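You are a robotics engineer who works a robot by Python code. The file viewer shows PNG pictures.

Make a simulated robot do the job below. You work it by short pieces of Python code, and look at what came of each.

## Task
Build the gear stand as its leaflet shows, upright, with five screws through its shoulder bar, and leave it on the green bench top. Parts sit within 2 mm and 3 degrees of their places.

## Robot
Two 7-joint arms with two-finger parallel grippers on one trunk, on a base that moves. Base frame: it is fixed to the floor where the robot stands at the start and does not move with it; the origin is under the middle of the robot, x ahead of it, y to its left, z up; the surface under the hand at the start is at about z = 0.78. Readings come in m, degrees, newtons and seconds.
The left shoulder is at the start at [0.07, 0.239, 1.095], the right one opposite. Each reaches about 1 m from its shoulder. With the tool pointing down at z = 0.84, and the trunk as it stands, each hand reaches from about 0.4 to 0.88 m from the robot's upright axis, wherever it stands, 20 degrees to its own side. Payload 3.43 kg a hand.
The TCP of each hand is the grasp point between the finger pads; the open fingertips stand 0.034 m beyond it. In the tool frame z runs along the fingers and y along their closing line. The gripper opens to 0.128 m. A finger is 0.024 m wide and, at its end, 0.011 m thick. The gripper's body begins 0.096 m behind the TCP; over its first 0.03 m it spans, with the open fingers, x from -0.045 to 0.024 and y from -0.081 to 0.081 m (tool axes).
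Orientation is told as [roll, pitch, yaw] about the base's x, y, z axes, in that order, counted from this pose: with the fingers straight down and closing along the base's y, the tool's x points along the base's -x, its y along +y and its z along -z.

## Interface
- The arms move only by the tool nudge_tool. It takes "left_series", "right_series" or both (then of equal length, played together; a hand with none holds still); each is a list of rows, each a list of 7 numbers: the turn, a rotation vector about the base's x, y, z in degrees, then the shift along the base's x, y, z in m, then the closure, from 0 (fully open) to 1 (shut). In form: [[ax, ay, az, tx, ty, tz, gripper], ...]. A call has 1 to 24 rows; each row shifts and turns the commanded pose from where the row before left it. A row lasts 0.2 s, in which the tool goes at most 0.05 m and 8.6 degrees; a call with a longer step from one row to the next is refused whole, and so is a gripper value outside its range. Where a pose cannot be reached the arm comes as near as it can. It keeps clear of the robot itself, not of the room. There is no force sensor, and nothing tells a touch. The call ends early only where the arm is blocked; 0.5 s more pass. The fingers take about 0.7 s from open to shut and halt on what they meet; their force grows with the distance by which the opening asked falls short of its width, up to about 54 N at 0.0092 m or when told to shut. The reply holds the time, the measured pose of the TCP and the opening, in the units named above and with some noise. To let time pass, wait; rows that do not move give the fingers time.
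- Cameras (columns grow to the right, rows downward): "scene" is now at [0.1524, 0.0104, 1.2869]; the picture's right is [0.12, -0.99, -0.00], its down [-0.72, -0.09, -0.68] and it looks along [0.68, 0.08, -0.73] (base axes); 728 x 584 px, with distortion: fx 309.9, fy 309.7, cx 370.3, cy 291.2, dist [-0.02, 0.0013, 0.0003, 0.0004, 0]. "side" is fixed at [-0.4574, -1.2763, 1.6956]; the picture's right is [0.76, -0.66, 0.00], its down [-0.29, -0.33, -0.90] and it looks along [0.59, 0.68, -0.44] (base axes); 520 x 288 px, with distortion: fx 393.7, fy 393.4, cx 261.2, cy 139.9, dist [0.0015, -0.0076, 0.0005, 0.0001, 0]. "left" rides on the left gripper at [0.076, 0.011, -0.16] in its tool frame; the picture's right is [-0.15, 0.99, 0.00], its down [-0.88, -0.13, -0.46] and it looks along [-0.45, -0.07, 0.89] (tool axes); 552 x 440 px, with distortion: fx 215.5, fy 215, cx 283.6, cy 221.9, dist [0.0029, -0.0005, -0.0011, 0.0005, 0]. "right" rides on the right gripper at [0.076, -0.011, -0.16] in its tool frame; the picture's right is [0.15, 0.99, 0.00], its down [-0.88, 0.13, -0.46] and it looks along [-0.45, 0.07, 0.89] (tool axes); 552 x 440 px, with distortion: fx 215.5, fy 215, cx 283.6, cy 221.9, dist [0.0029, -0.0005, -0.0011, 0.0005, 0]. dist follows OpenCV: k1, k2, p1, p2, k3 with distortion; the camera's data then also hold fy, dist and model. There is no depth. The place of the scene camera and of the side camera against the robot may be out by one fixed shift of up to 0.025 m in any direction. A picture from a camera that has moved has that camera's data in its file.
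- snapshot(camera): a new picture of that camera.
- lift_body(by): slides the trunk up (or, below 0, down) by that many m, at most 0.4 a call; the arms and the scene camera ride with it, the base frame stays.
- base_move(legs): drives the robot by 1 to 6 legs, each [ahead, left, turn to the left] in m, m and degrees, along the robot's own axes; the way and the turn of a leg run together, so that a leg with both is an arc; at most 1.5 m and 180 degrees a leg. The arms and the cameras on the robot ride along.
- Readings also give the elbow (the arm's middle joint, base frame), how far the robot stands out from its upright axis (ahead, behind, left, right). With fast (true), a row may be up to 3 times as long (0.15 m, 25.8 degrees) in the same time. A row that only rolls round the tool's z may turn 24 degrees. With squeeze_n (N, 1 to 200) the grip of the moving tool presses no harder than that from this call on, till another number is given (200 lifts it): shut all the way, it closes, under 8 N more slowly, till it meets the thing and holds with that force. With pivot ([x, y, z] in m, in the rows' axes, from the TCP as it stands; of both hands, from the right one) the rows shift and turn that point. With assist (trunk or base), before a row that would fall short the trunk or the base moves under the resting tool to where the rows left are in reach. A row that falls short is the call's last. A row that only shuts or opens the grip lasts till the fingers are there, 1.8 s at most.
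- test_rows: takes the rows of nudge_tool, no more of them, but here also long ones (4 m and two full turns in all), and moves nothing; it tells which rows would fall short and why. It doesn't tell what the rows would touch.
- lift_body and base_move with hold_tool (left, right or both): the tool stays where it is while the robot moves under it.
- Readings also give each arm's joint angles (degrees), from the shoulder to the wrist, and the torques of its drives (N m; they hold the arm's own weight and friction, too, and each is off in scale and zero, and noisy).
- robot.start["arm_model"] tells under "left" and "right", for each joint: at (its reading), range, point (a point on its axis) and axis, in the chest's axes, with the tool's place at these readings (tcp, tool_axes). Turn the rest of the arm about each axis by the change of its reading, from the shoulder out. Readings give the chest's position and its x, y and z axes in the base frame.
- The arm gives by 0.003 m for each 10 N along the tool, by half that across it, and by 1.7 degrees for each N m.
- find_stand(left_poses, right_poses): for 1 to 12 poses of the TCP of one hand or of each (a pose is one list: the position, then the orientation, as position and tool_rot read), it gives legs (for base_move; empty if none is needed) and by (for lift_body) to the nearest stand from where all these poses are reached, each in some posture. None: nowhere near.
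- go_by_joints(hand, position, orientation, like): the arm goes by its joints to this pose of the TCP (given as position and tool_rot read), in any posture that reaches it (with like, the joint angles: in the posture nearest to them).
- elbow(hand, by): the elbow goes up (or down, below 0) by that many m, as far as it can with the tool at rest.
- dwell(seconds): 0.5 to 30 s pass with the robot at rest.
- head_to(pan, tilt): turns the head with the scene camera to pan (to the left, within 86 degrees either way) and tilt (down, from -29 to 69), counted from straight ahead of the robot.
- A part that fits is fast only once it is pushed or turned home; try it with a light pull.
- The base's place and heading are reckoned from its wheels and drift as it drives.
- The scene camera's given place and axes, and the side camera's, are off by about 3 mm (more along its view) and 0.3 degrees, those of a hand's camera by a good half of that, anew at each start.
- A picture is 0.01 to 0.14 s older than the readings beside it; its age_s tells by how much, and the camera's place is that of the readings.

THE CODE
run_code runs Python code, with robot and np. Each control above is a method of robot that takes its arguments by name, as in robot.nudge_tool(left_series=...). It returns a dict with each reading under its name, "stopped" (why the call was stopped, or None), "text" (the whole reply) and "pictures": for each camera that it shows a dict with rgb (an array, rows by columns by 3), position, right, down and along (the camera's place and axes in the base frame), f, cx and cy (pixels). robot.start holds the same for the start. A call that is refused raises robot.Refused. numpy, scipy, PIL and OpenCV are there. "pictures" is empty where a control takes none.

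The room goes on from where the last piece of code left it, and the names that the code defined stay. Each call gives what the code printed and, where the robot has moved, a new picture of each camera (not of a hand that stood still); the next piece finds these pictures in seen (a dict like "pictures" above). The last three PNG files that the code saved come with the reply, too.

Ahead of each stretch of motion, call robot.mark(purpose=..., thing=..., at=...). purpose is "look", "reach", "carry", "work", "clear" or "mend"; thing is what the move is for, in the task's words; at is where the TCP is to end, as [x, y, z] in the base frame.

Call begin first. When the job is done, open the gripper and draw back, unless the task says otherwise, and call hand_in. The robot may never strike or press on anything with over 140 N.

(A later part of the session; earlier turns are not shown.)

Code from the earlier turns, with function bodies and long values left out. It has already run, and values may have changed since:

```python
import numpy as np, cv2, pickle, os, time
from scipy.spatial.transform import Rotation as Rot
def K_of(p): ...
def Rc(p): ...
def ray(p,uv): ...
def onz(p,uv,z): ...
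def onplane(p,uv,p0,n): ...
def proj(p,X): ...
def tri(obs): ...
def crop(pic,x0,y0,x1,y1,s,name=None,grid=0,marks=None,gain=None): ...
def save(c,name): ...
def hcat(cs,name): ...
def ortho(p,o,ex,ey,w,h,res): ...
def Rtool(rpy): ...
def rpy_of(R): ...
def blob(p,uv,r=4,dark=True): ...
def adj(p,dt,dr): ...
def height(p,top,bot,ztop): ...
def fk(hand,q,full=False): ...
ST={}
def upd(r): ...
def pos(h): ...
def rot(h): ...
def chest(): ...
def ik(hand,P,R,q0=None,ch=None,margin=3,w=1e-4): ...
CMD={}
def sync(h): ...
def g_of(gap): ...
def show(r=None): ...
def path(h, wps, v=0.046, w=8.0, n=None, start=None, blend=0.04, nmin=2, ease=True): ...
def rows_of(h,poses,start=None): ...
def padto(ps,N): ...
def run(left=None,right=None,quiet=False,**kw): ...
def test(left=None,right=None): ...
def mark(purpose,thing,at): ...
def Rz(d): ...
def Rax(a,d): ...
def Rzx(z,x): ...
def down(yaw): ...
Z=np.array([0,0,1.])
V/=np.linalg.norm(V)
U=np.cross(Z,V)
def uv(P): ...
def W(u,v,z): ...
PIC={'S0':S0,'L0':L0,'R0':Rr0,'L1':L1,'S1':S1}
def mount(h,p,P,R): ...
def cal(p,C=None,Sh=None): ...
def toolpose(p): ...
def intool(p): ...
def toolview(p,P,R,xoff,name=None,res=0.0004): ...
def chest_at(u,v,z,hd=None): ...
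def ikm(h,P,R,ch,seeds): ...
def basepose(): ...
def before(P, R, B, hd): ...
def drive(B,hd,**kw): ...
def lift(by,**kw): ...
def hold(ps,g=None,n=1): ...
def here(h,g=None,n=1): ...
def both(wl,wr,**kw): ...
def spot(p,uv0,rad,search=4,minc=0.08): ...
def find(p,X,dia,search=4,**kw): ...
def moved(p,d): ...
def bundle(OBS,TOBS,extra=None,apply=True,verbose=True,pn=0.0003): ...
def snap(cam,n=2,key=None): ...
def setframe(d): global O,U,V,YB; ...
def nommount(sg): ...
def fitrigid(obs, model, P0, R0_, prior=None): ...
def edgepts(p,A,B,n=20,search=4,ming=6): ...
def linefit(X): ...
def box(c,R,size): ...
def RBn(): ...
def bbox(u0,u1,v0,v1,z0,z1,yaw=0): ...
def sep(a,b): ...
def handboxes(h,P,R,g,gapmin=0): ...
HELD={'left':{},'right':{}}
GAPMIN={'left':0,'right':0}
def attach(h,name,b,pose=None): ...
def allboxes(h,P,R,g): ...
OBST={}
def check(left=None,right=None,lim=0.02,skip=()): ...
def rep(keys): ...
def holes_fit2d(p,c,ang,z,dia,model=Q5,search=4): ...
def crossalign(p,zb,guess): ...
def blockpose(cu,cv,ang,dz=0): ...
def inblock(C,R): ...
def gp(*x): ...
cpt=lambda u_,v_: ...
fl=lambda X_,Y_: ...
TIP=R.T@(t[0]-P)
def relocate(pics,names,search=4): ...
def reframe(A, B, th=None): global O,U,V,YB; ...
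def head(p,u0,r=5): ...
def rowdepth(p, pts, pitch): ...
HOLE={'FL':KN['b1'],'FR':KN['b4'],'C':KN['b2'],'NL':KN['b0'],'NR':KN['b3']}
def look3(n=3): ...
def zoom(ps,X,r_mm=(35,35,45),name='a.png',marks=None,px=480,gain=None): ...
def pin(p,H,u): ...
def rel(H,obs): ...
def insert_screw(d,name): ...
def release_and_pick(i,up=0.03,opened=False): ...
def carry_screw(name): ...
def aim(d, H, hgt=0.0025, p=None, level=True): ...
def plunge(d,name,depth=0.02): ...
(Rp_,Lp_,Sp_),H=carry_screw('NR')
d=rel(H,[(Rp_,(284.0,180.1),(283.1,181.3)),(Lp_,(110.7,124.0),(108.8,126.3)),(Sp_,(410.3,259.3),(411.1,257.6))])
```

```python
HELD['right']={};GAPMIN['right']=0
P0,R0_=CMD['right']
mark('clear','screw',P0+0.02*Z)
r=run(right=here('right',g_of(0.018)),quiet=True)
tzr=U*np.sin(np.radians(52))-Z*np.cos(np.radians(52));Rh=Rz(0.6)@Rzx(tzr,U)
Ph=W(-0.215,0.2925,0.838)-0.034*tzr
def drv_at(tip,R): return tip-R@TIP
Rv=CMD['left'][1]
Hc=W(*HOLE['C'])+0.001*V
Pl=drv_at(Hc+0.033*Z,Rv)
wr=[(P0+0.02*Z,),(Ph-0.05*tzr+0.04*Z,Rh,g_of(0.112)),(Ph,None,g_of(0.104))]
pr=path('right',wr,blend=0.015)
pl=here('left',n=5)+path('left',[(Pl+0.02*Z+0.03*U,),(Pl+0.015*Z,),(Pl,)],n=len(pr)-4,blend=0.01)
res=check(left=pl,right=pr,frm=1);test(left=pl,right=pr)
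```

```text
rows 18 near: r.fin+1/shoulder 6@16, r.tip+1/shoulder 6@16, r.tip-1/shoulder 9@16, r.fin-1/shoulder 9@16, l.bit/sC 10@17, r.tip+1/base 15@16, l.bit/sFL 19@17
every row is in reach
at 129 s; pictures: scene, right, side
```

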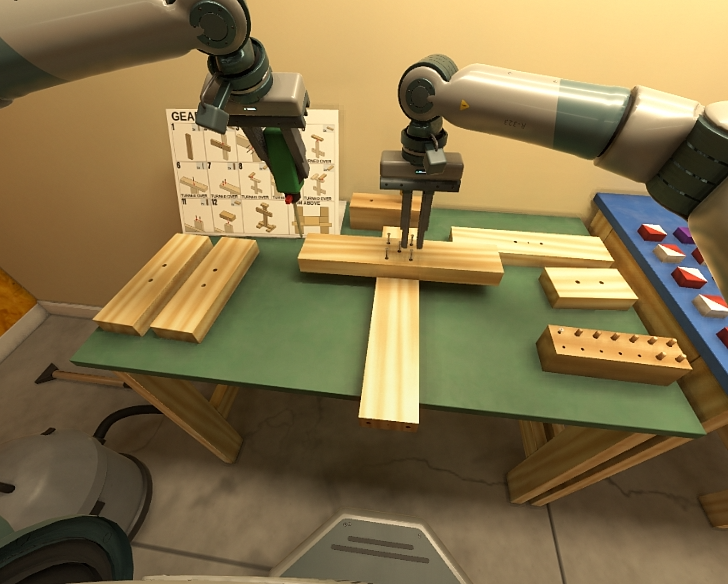

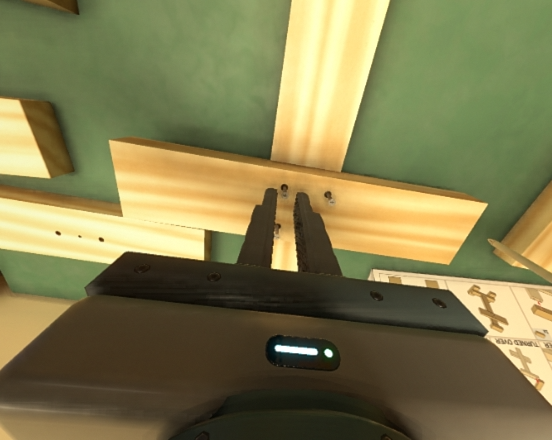

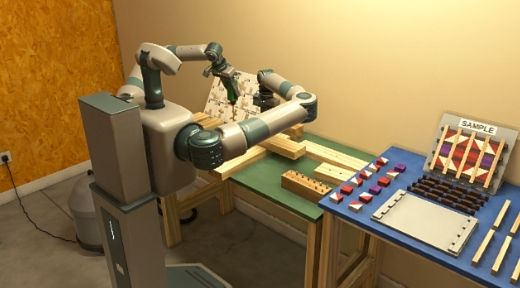

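```python
mark('reach','screw, with the driver',Pl)
r=run(left=pl,right=pr)
Rp_,Lp_,Sp_=look3(4)
zoom([Rp_,Lp_,Sp_],Hc+0.025*Z,(50,55,55))
crop(Rp_,200,0,360,150,7,'b.png',grid=10);
```

```text
left [0.6859 0.0196 1.0549] [-0.2, -28.0, 7.1] gap 0.0419 err mm [-0.9 -0.4 -0.5] deg [-0.1 -0.1 -0. ] q [110.6, 18.3, -90.6, 99.8, 82.4, -87.9, 81.4]
right [ 0.7124 -0.1754  0.8607] [-0.2, 51.8, -82.2] gap 0.1036 err mm [-1.6  0.3  1.8] deg [-0.2  0.1  0.3] q [73.0, 49.0, -75.7, 86.9, -55.6, 62.9, -65.5]
t 134.0 chest [0.0435, -0.0782, 1.0949] base [0.0358, -0.0737, 7.5]
at 134 s; pictures: scene, right, left, side, a.png, b.png
```

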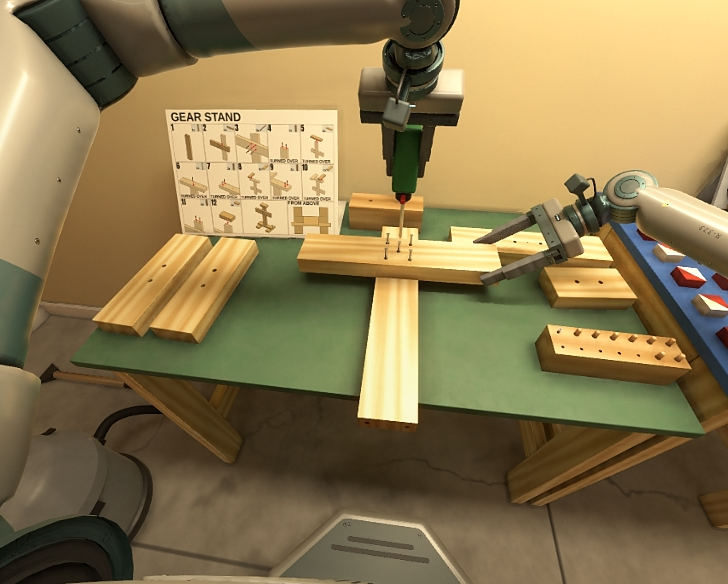

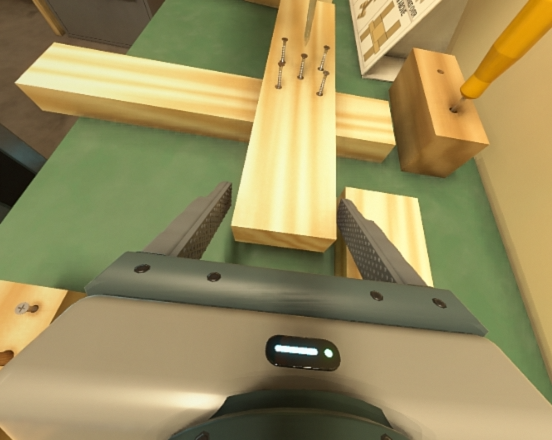

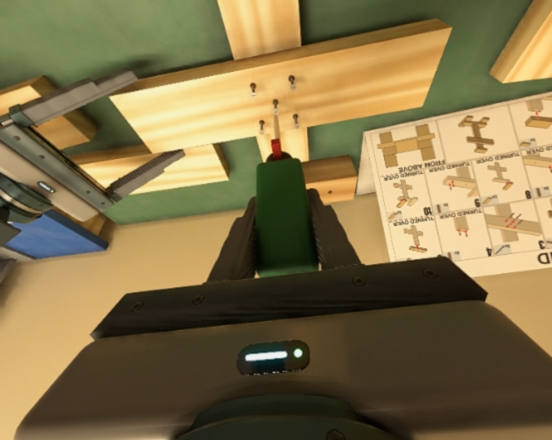

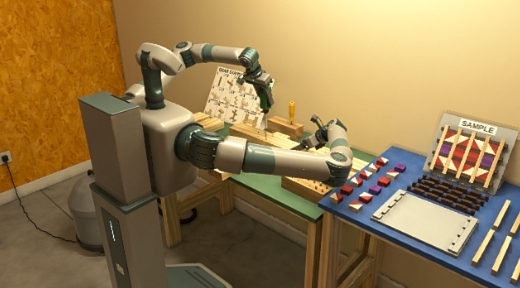

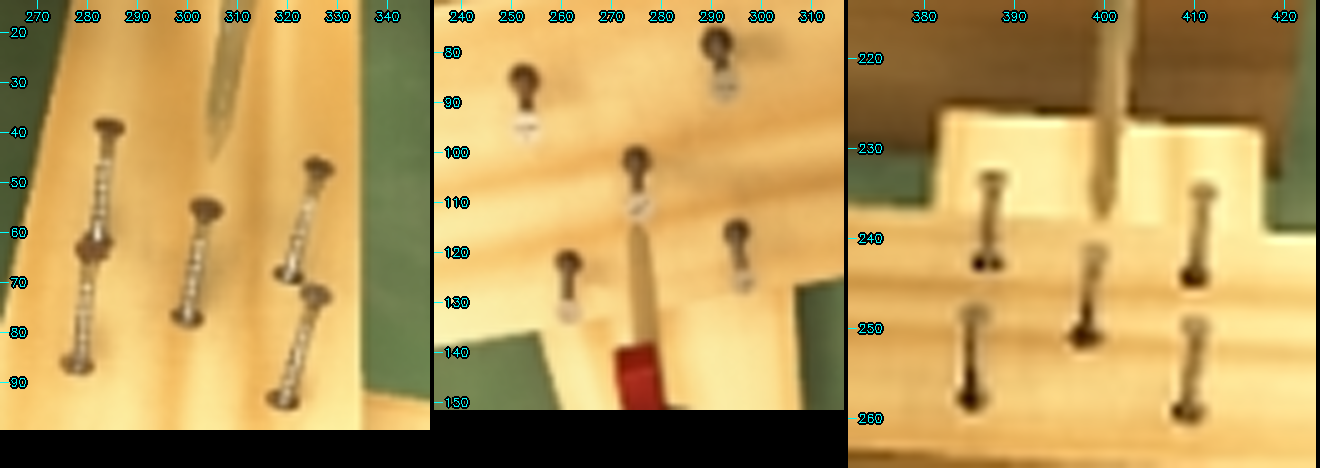

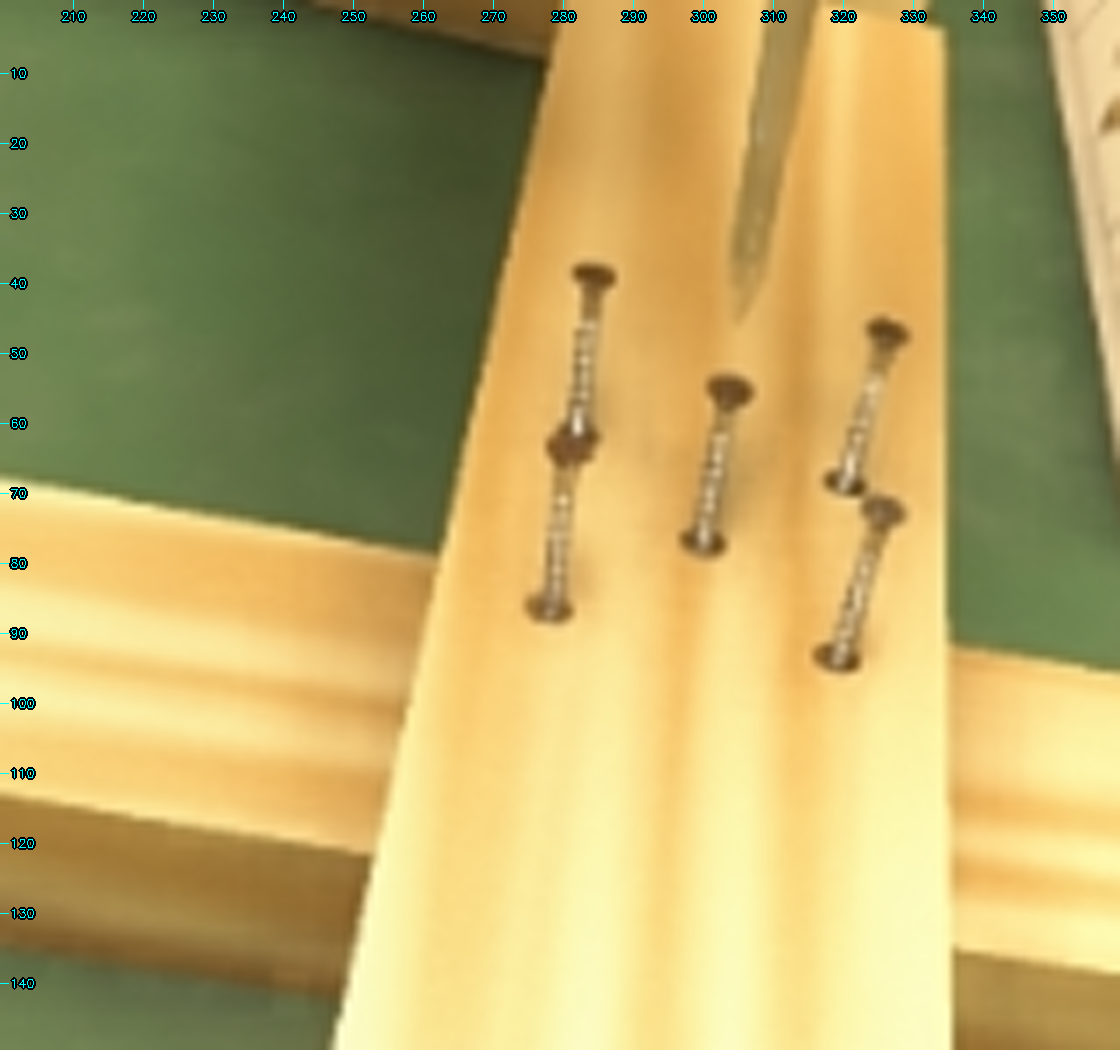

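```python
hdC=tri([(Rp_,(303.9,54.8)),(Lp_,(275.7,110.9)),(Sp_,(399,241.3))]);print(uv(hdC[0]),hdC[1])
d=rel(hdC[0],[(Rp_,(303.9,54.8),(304.9,45.8)),(Lp_,(275.7,110.9),(275.4,114.3)),(Sp_,(399,241.3),(399.8,238.2))])
def linedir(obs):
    N=np.array([np.cross(ray(p,a)[0],ray(p,b)[0]) for p,a,b in obs]);N/=np.linalg.norm(N,axis=1,keepdims=True)
    return np.linalg.svd(N)[2][-1]
def centre_row(p,y,x0,x1,ch=0):
    w=p['rgb'][y-1:y+2,x0:x1+1,ch].mean(0);bg=np.linspace(w[:2].mean(),w[-2:].mean(),len(w));dd=np.clip(np.abs(bg-w)-3,0,None);return (dd*np.arange(x0,x1+1)).sum()/dd.sum()
xs=[centre_row(Rp_,y,int(300+(46-y)*.16),int(313+(46-y)*.16)-1) for y in(4,10,16,22,28,34)];print(xs)
k=np.polyfit([4,10,16,22,28,34],xs,1);print(np.polyval(k,[0,45.8]))
a=linedir([(Rp_,(np.polyval(k,0),0),(np.polyval(k,40),40)),(Lp_,(275.4,114.3),(277.3,138)),(Sp_,(399.8,238),(401.4,214))]);a*=np.sign(a[2]);print('lean u,v deg',np.degrees([a@U,a@V]))
P,R=toolpose(Lp_);print('tcp-tip',uv(P)-uv(hdC[0]+d))
for n,hd,ho in[('NL',(284.3,38.3),(282,61.5)),('C',(303.9,54.8),(300,77)),('FL',(326.3,46.5),(320.2,68.3)),('NR',(280.8,62.8),(278,86.3)),('FR',(325.7,72.2),(319,93.3))]:
    b=onz(Rp_,ho,.852);t_=onplane(Rp_,hd,b,U);print(n,uv(b),(uv(t_)-uv(b))*1e3)
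```

```text
[-0.045   0.2886  0.879 ] [array([0.32, 0.13]), array([-0.46, -0.57]), array([-0.23, -0.24])]
tip-hole u,v,z mm [-0.9 -0.7  8.9] [array([-0.01,  0.18]), array([-0.17, -0.16]), array([-0.11, -0.15])]
[np.float64(312.17260712612796), np.float64(311.0960414549495), np.float64(309.92680675321577), np.float64(308.71649113512325), np.float64(307.8069336354062), np.float64(306.6784776296489)]
[312.8873 304.4801]
lean u,v deg [0.11   0.5156]
tcp-tip [0.0007 0.0013 0.1662]
NL [-0.0156  0.2631  0.852 ] [-0.      0.0158 25.1922]
C [-0.0404  0.2885  0.852 ] [ 0.     -0.0839 24.7803]
FL [-0.0148  0.3133  0.852 ] [ 0.      0.6762 24.7799]
NR [-0.0656  0.2638  0.852 ] [ 0.      0.6903 25.9829]
FR [-0.0648  0.3136  0.852 ] [ 0.      0.9419 24.5742]
at 134 s; pictures: none, as the robot has not moved
```

```python
P0,R0_=CMD['left'];P1=P0-d*[1,1,0];zc0=pos('left')[2]
mark('work','screw',P1-0.035*Z)
print(ST['left_joint torques'])
pl=path('left',[(P1-0.004*Z,),(P1-0.014*Z,)],v=0.004,blend=0.002)
r=run(left=pl);print(zc0-pos('left')[2],ST['left_joint torques'])
Rp_,Lp_,Sp_=look3(2)
zoom([Rp_,Lp_,Sp_],Hc+0.035*Z,(40,75,85))
```

```text
[27.77, 2.05, 13.73, -2.01, -0.56, 0.18, 0.16]
left [0.6878 0.02   1.0425] [-0.2, -28.0, 7.1] gap 0.0419 err mm [ 0.5 -0.9  1.1] deg [-0.1 -0.1 -0. ] q [109.4, 18.6, -91.1, 100.5, 81.2, -87.3, 82.0]
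right [ 0.7131 -0.1739  0.8609] [-0.2, 51.9, -82.3] gap 0.1036 err mm [-0.9  1.8  2. ] deg [-0.1  0.1  0.2] q [72.9, 48.9, -75.7, 86.6, -55.5, 63.0, -65.6]
t 135.7 chest [0.0434, -0.0783, 1.0949] base [0.0358, -0.0737, 7.5]
0.012399999999999967 [25.74, 0.41, 13.59, -1.64, -0.2, 0.32, 0.13]
at 136 s; pictures: scene, left, side, a.png
```

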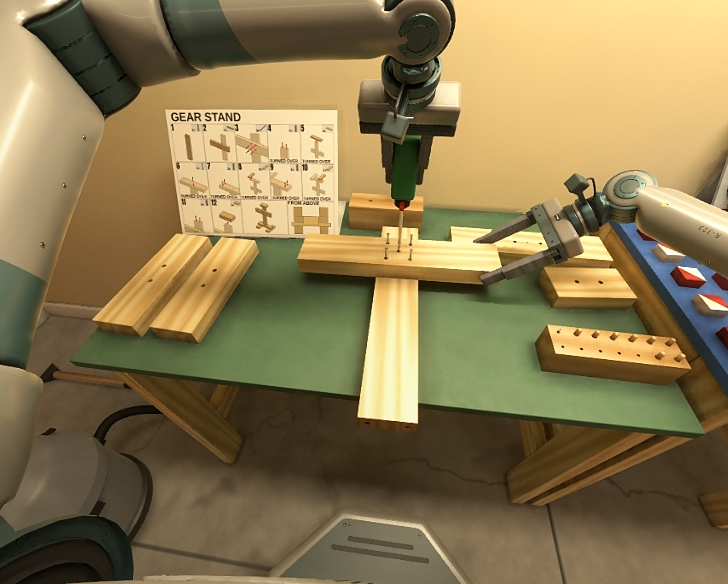

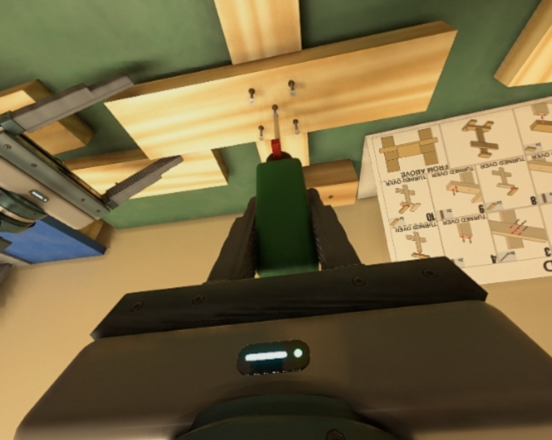

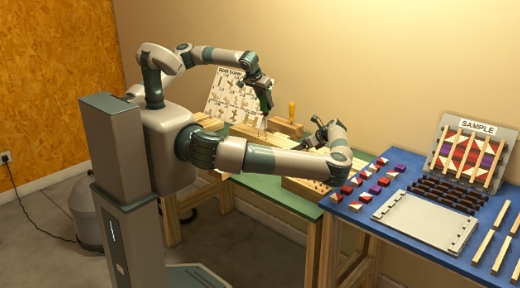

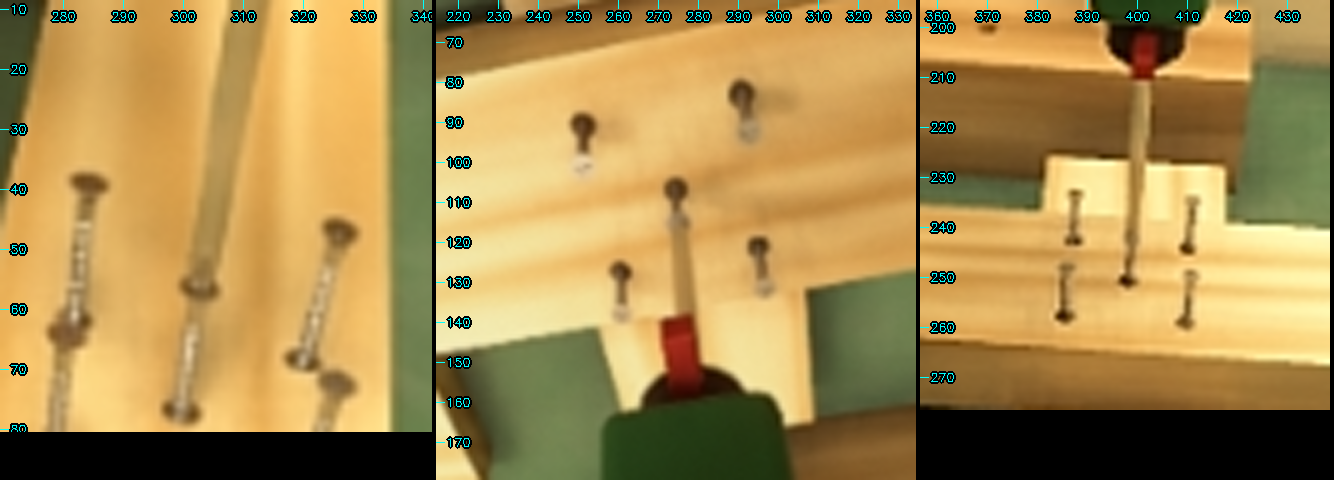

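```python
def feed(dz,v=0.002,pad=0):
    P0,R0_=CMD['left'];n=max(1,int(np.ceil(dz/v-1e-6)))
    pl=[(P0-dz*(k+1)/n*Z,R0_,1) for k in range(n)];r=run(left=hold(pl,n=pad),quiet=True)
    print('t',ST['clock'],'z',pos('left')[2],'lag mm',round((pos('left')[2]-CMD['left'][0][2])*1e3,1),ST['left_tool_rot'],ST['left_joint torques']);return r
feed(0.004,pad=2)
Rp_,Lp_,Sp_=look3(1)
zoom([Rp_,Lp_,Sp_],Hc+0.035*Z,(40,75,85))
```

```text
t 137.3 z 1.04 lag mm 2.6 [-0.2, -28.2, 7.1] [23.75, -0.12, 10.84, -0.2, 0.47, 0.03, 0.23]
at 138 s; pictures: scene, side, a.png
```

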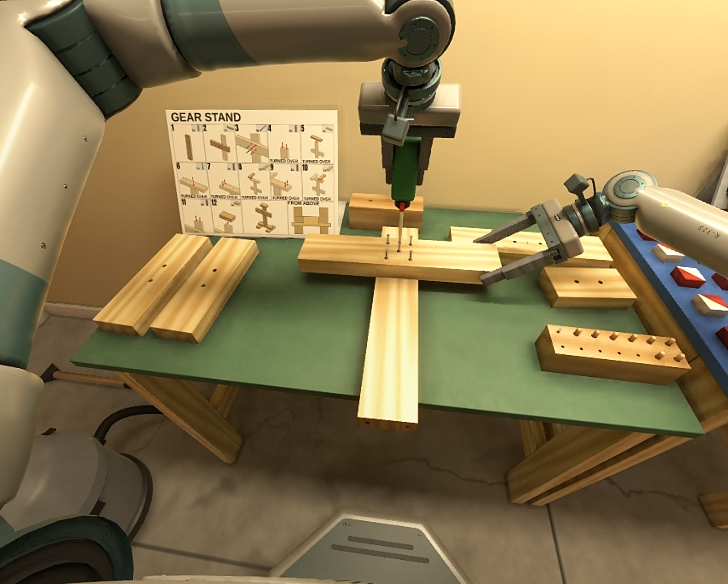

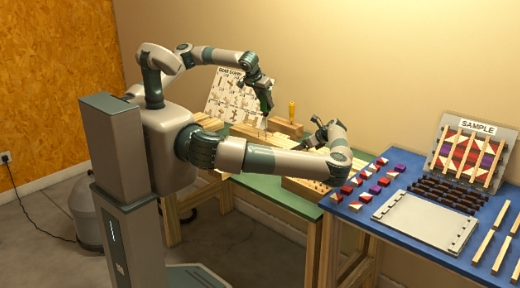

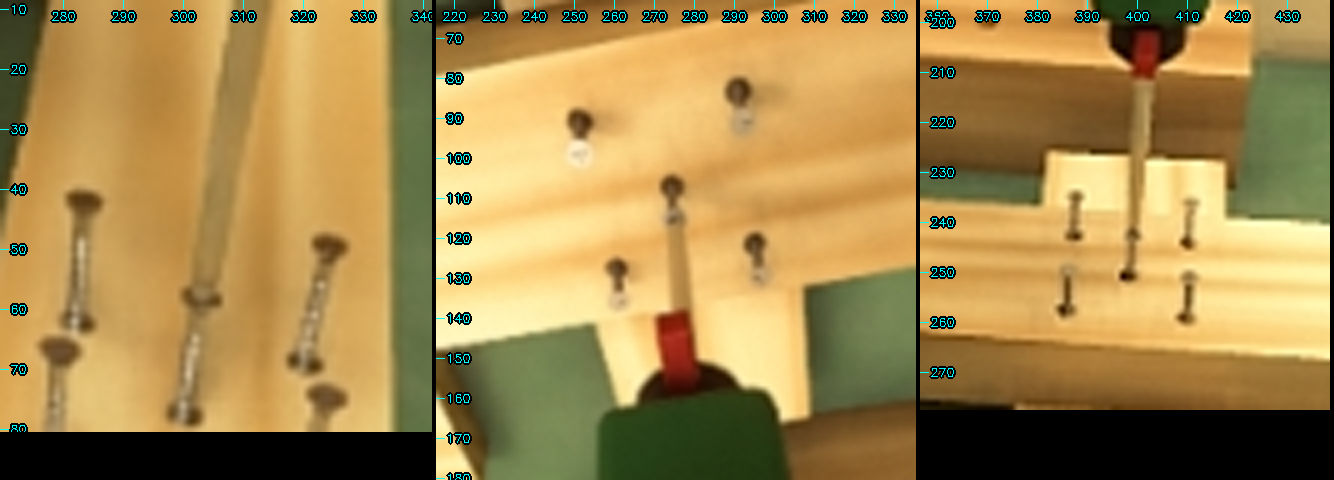

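```python
feed(0.004,pad=3)
Rp_,Lp_,Sp_=look3(1)
zoom([Rp_,Lp_,Sp_],Hc+0.035*Z,(40,75,85))
```

```text
t 142.5 z 1.0387 lag mm 5.3 [-0.4, -28.4, 7.5] [21.04, -0.63, 8.13, -1.25, 1.23, -0.08, 0.17]
at 143 s; pictures: scene, side, a.png
```

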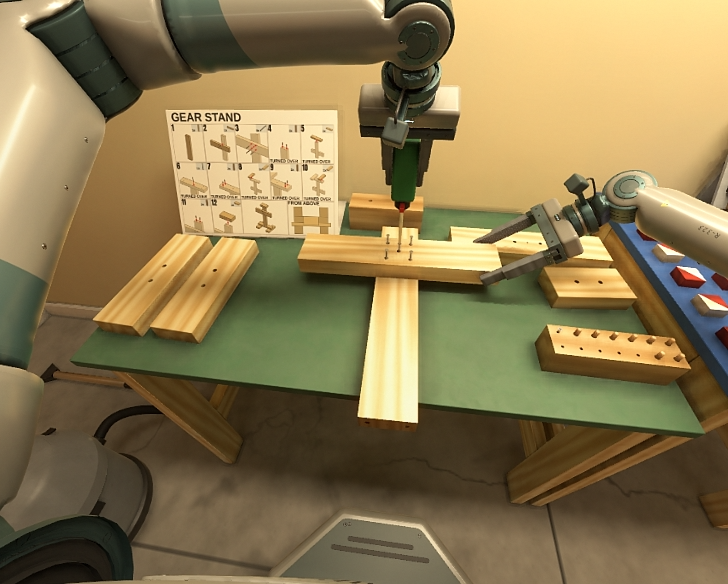

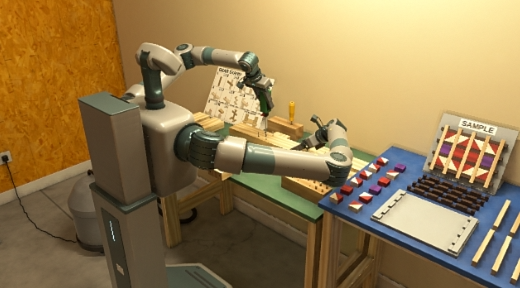

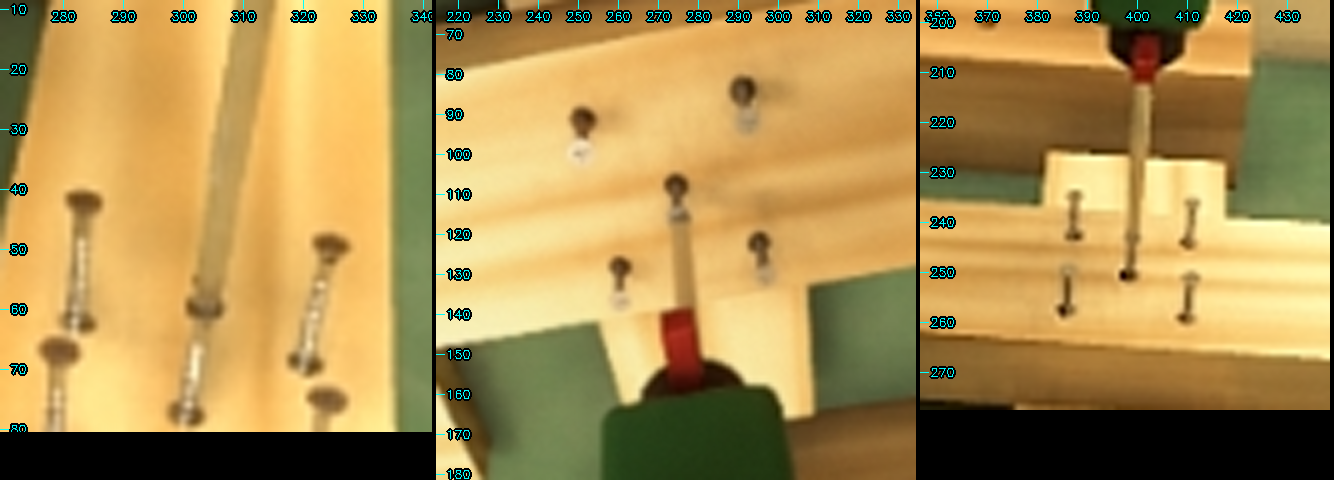

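```python
for k in range(2):
    r=upd(robot.dwell(seconds=0.5));print('t',ST['clock'],'z',pos('left')[2],'lag mm',round((pos('left')[2]-CMD['left'][0][2])*1e3,1),ST['left_tool_rot'],ST['left_joint torques'])
cs=[]
for k in range(4):
    p=snap('right',1);cs.append(crop(p,290,40,320,85,10,grid=5))
hcat(cs,'a.png')
```

```text
t 147.9 z 1.0357 lag mm 2.3 [-0.3, -28.0, 7.4] [23.44, -0.06, 11.36, -1.5, 0.36, 0.33, 0.03]
t 148.6 z 1.0355 lag mm 2.1 [-0.3, -28.1, 7.4] [23.74, 0.81, 12.12, -0.11, 0.22, 0.34, 0.04]
at 149 s; pictures: scene, side, a.png
```

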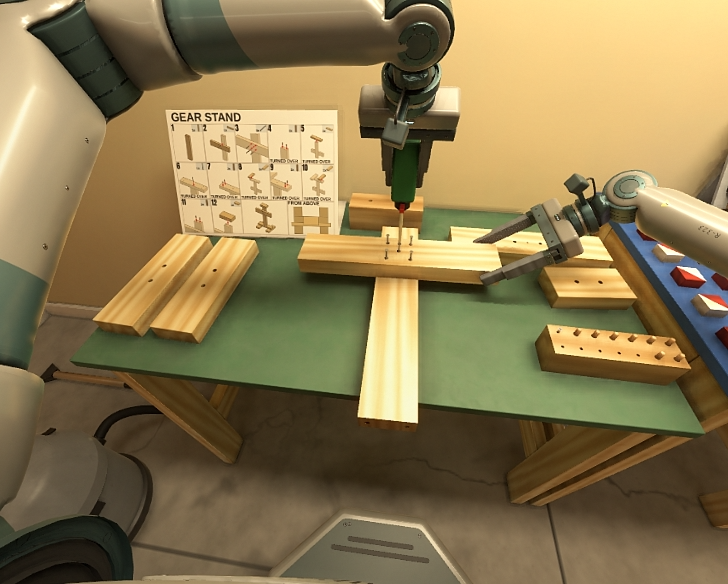

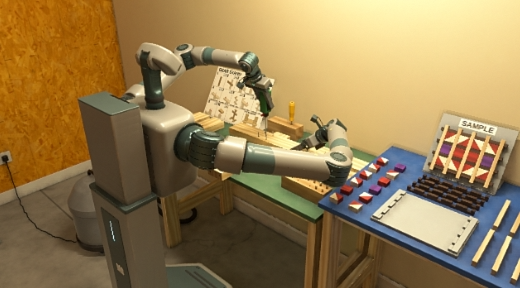

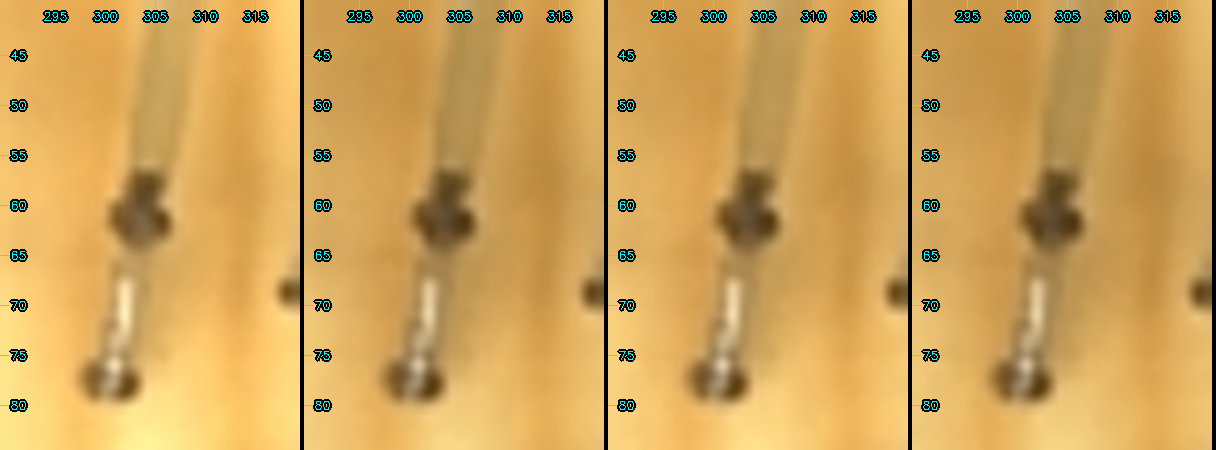

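```python
def feed2(steps):
    P0,R0_=CMD['left'];pl=[(P0-dz*Z,R0_,1) for dz in np.cumsum(steps)];t0=ST['clock'];r=run(left=pl,quiet=True)
    print('t',ST['clock'],'z',pos('left')[2],'lag mm',round((pos('left')[2]-CMD['left'][0][2])*1e3,1),ST['left_tool_rot'],ST['left_joint torques']);return r
feed2([.002,.002]+[.0008]*8)
p=snap('right',1);crop(p,270,30,340,100,7,'a.png',grid=5);
```

```text
t 150.9 z 1.0322 lag mm 9.2 [-0.2, -28.3, 7.6] [15.51, -1.73, 5.57, 0.7, 1.62, 0.3, 0.03]
at 151 s; pictures: scene, left, side, a.png
```

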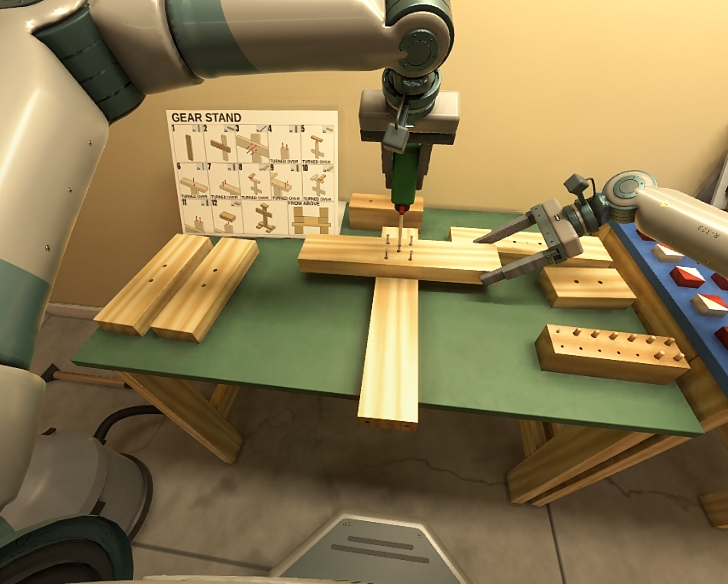

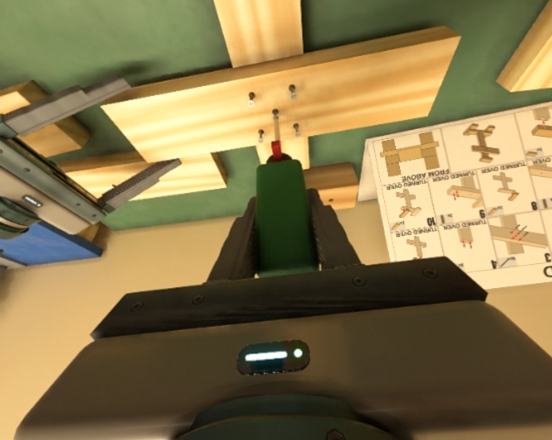

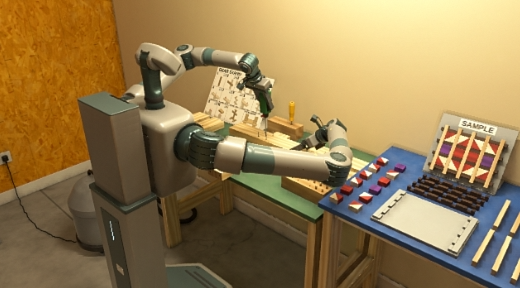

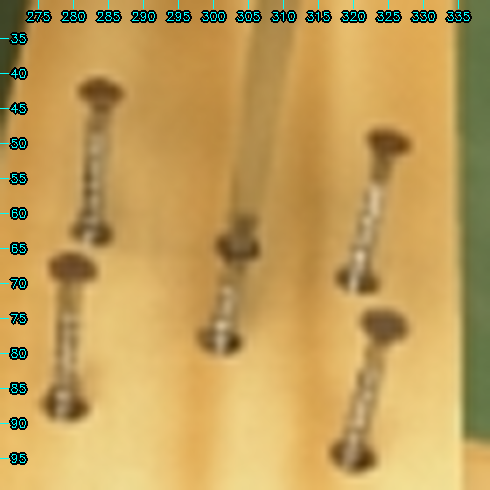

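```python
def lagz(): return pos('left')[2]-CMD['left'][0][2]
def drive_until(zflush,lag=0.007,rate=0.0016,maxit=12):
    for it in range(maxit):
        z=pos('left')[2];rem=z-zflush;n=int(np.clip((rem-0.0015)/rate/0.2,4,24))
        adv=min(rate*(0.2*n+0.3),max(rem+0.001,0));tot=(lag+adv)-lagz()
        feed2([tot/n]*n)
        if z-pos('left')[2]<0.0004: break
drive_until(1.018)
Rp_,Lp_,Sp_=look3(1)
zoom([Rp_,Lp_,Sp_],Hc+0.01*Z,(35,45,55))
```

```text
t 159.2 z 1.0269 lag mm 9.9 [-0.2, -28.4, 7.8] [17.32, -1.16, 6.09, -0.2, 1.64, 0.43, -0.03]
t 164.0 z 1.0236 lag mm 11.5 [-0.2, -28.3, 7.8] [16.56, -0.4, 7.44, 0.93, 1.72, 0.51, 0.05]
t 166.6 z 1.0233 lag mm 11.0 [-0.3, -28.2, 7.7] [18.26, -1.36, 7.04, 0.71, 1.4, 0.15, 0.09]
at 167 s; pictures: scene, left, side, a.png
```

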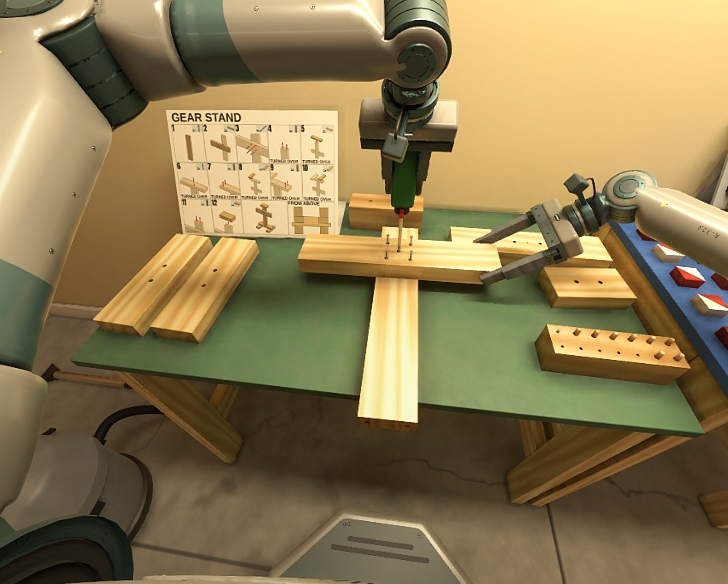

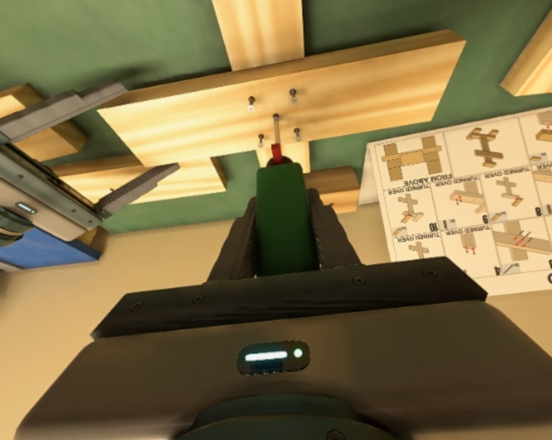

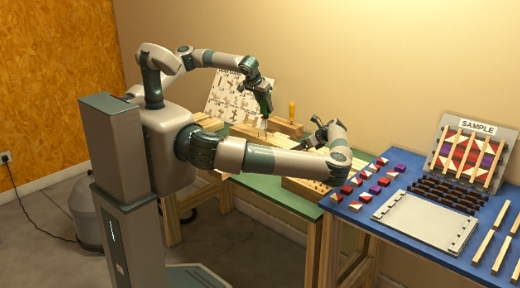

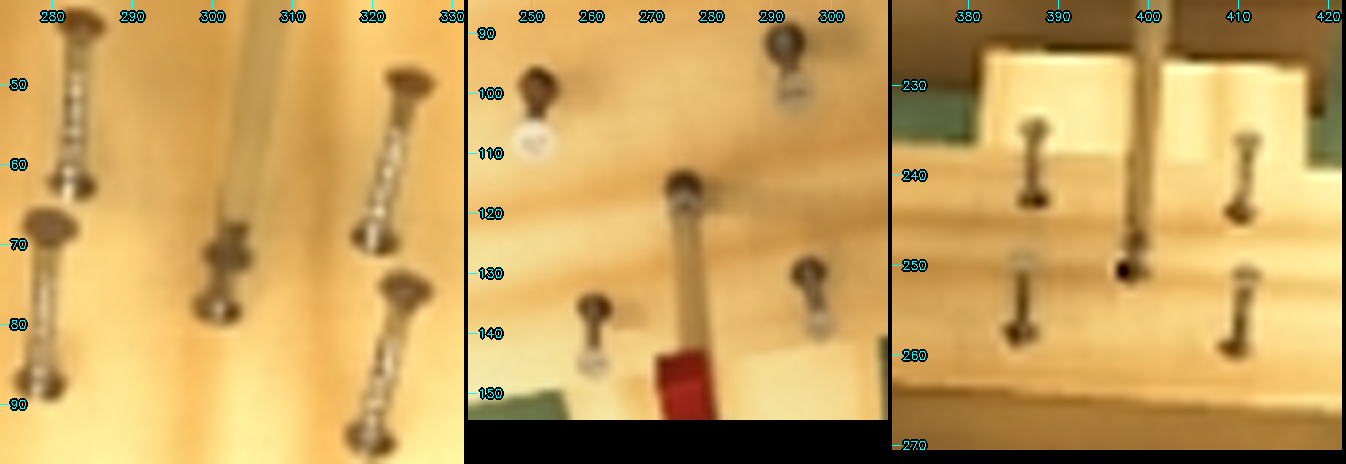

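```python
cs=[];cl=[]
for k in range(5):
    r=upd(robot.dwell(seconds=0.5));print('t',ST['clock'],pos('left'),'lag mm',round(lagz()*1e3,1),ST['left_tool_rot'],ST['left_joint torques'])
    p=snap('right',1);cs.append(crop(p,290,55,315,85,11,grid=5));p=snap('left',1);cl.append(crop(p,262,105,290,135,10,grid=5))
hcat(cs,'a.png');hcat(cl,'b.png')
hcat([crop(PIC['L15'],240,100,320,190,6,grid=10),crop(p,240,100,320,190,6,grid=10),crop(snap('scene',1),375,165,425,260,6,grid=10)],'c.png')
show()
```

```text
t 167.2 [0.6846 0.0207 1.0232] lag mm 10.9 [-0.3, -28.2, 7.8] [18.11, 0.09, 7.34, 0.86, 1.23, 0.55, -0.22]
t 168.4 [0.6864 0.02   1.0216] lag mm 9.3 [-0.2, -28.2, 7.7] [17.99, 1.06, 6.79, 0.34, 1.13, 0.48, -0.03]
t 169.2 [0.6865 0.0201 1.0214] lag mm 9.1 [-0.2, -28.2, 7.7] [18.32, -1.05, 7.95, 0.5, 1.26, 0.45, 0.07]
t 169.7 [0.6864 0.0201 1.0214] lag mm 9.1 [-0.3, -28.2, 7.7] [19.04, -0.69, 7.08, -0.09, 1.12, 0.25, -0.04]
t 170.3 [0.6863 0.0201 1.0214] lag mm 9.1 [-0.3, -28.1, 7.7] [18.56, -0.62, 7.43, -0.24, 0.73, 0.52, -0.1]
left [0.6863 0.0201 1.0214] [-0.3, -28.1, 7.7] gap 0.0419 err mm [-1.  -0.8  9.1] deg [-0.1 -0.2  0.5] q [107.6, 18.7, -91.9, 101.8, 79.0, -86.8, 84.0]
right [ 0.7115 -0.174   0.8603] [-0.1, 51.9, -82.2] gap 0.1036 err mm [-2.5  1.7  1.4] deg [-0.1  0.   0.2] q [72.9, 48.8, -75.7, 86.5, -55.5, 63.0, -65.7]
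t 170.3 chest [0.0408, -0.0783, 1.0957] base [0.0358, -0.0737, 7.5]
at 172 s; pictures: scene, side, a.png, b.png, c.png
```

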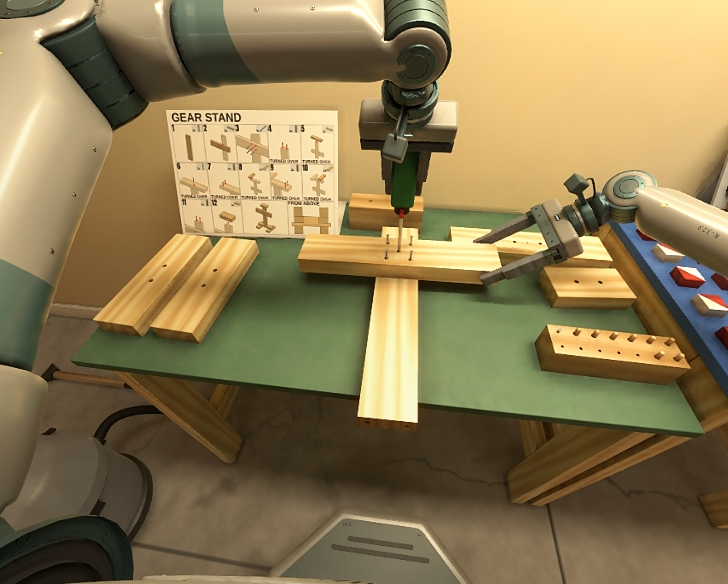

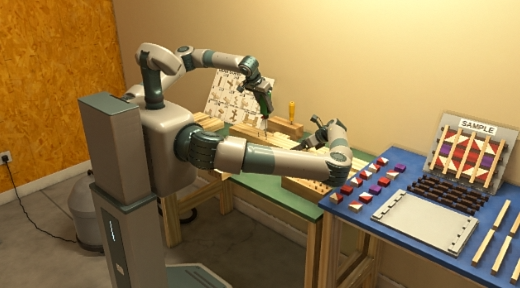

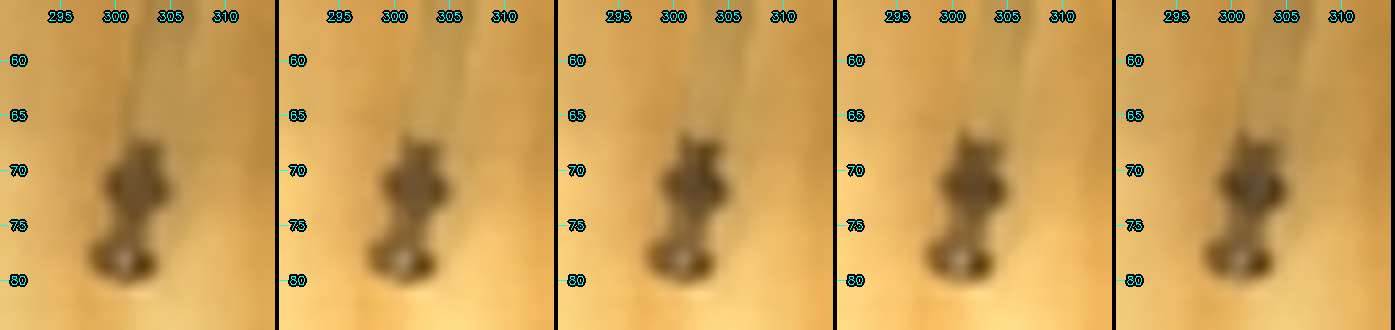

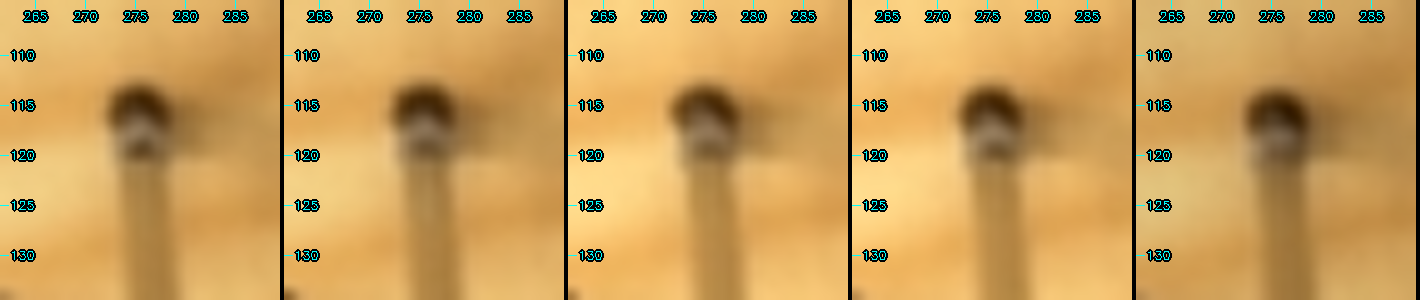

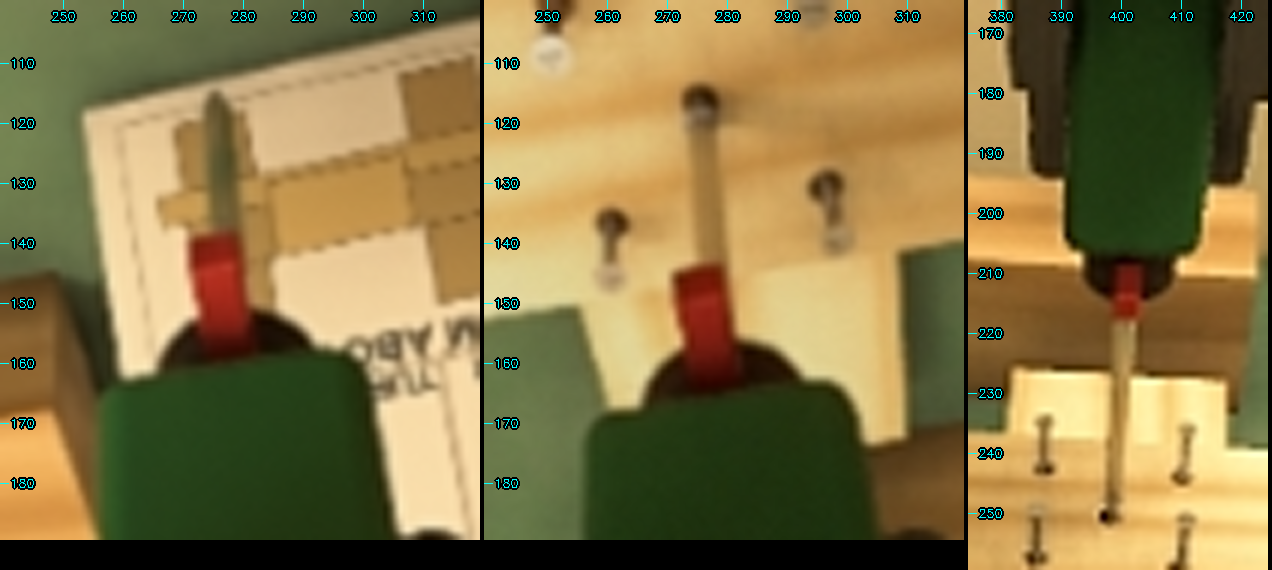

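```python
P0,R0_=CMD['left']
r=run(left=[(P0-0.001*k*Z,R0_,1) for k in(0,1,2,3,4,4,4,4)],squeeze_n=200);print(ST['left_joint torques'])
p=snap('right',1);q=snap('left',1)
hcat([crop(p,290,55,315,85,14,grid=5),crop(q,240,100,320,190,6,grid=10)],'a.png')
```

```text
left [0.6854 0.0214 1.0202] [-0.2, -28.1, 7.8] gap 0.0419 err mm [-1.9  0.5 11.9] deg [-0.1 -0.2  0.7] q [107.5, 18.6, -92.0, 101.9, 78.9, -86.8, 84.2]
right [ 0.7124 -0.1746  0.8613] [-0.1, 51.9, -82.2] gap 0.1036 err mm [-1.6  1.1  2.4] deg [-0.1  0.   0.2] q [72.9, 48.8, -75.7, 86.5, -55.5, 63.1, -65.7]
t 173.4 chest [0.0402, -0.0783, 1.0957] base [0.0358, -0.0737, 7.5]
[16.19, 0.16, 5.84, 0.03, 1.28, 0.41, -0.04]
at 174 s; pictures: scene, side, a.png
```

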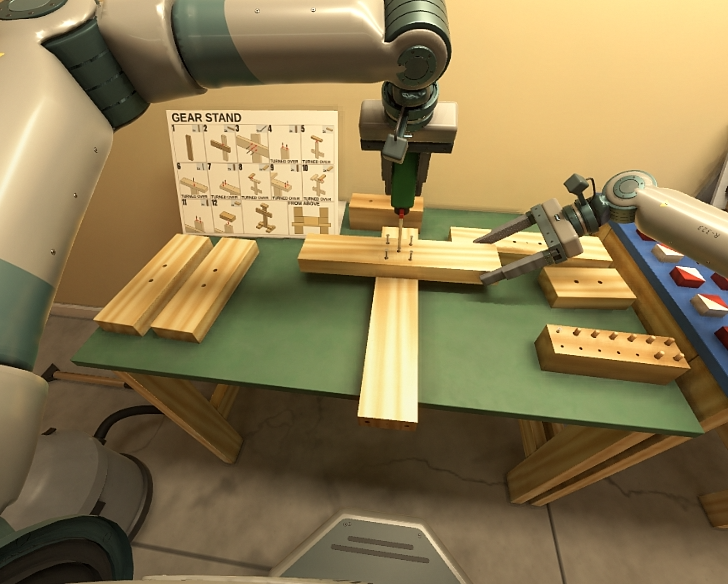

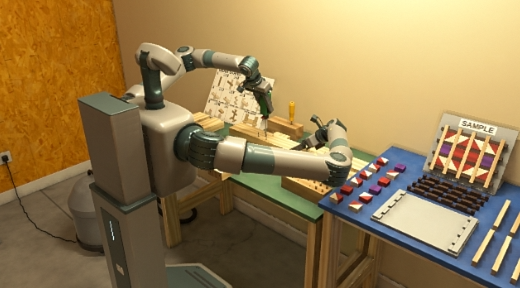

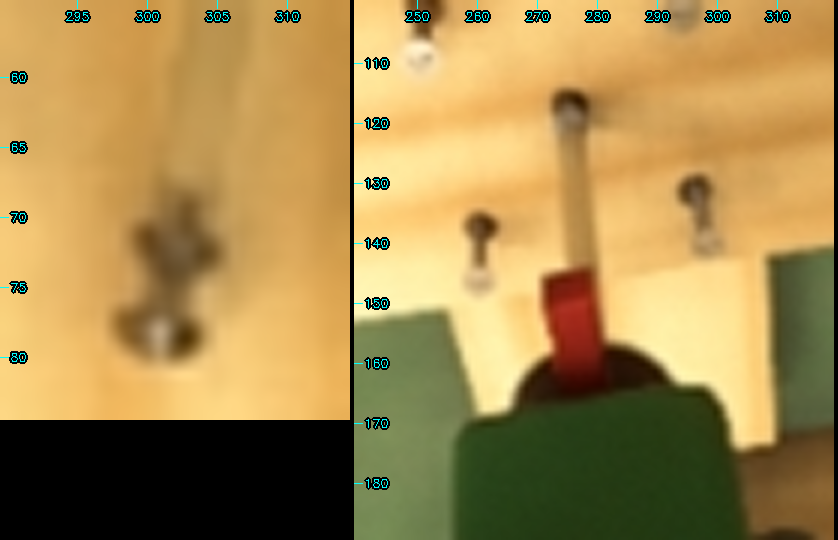

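```python
feed2([.002,.002,.002,.002,.0005,.0005,.0005,.0005,0,0])
p=snap('right',1);q=snap('left',1)
hcat([crop(p,290,55,315,85,14,grid=5),crop(q,240,100,320,190,6,grid=10)],'a.png')
```

```text
t 176.1 z 1.0144 lag mm 16.1 [-0.1, -28.3, 7.9] [10.32, -1.31, 3.03, 1.86, 2.5, 0.76, -0.06]
at 177 s; pictures: scene, left, side, a.png
```

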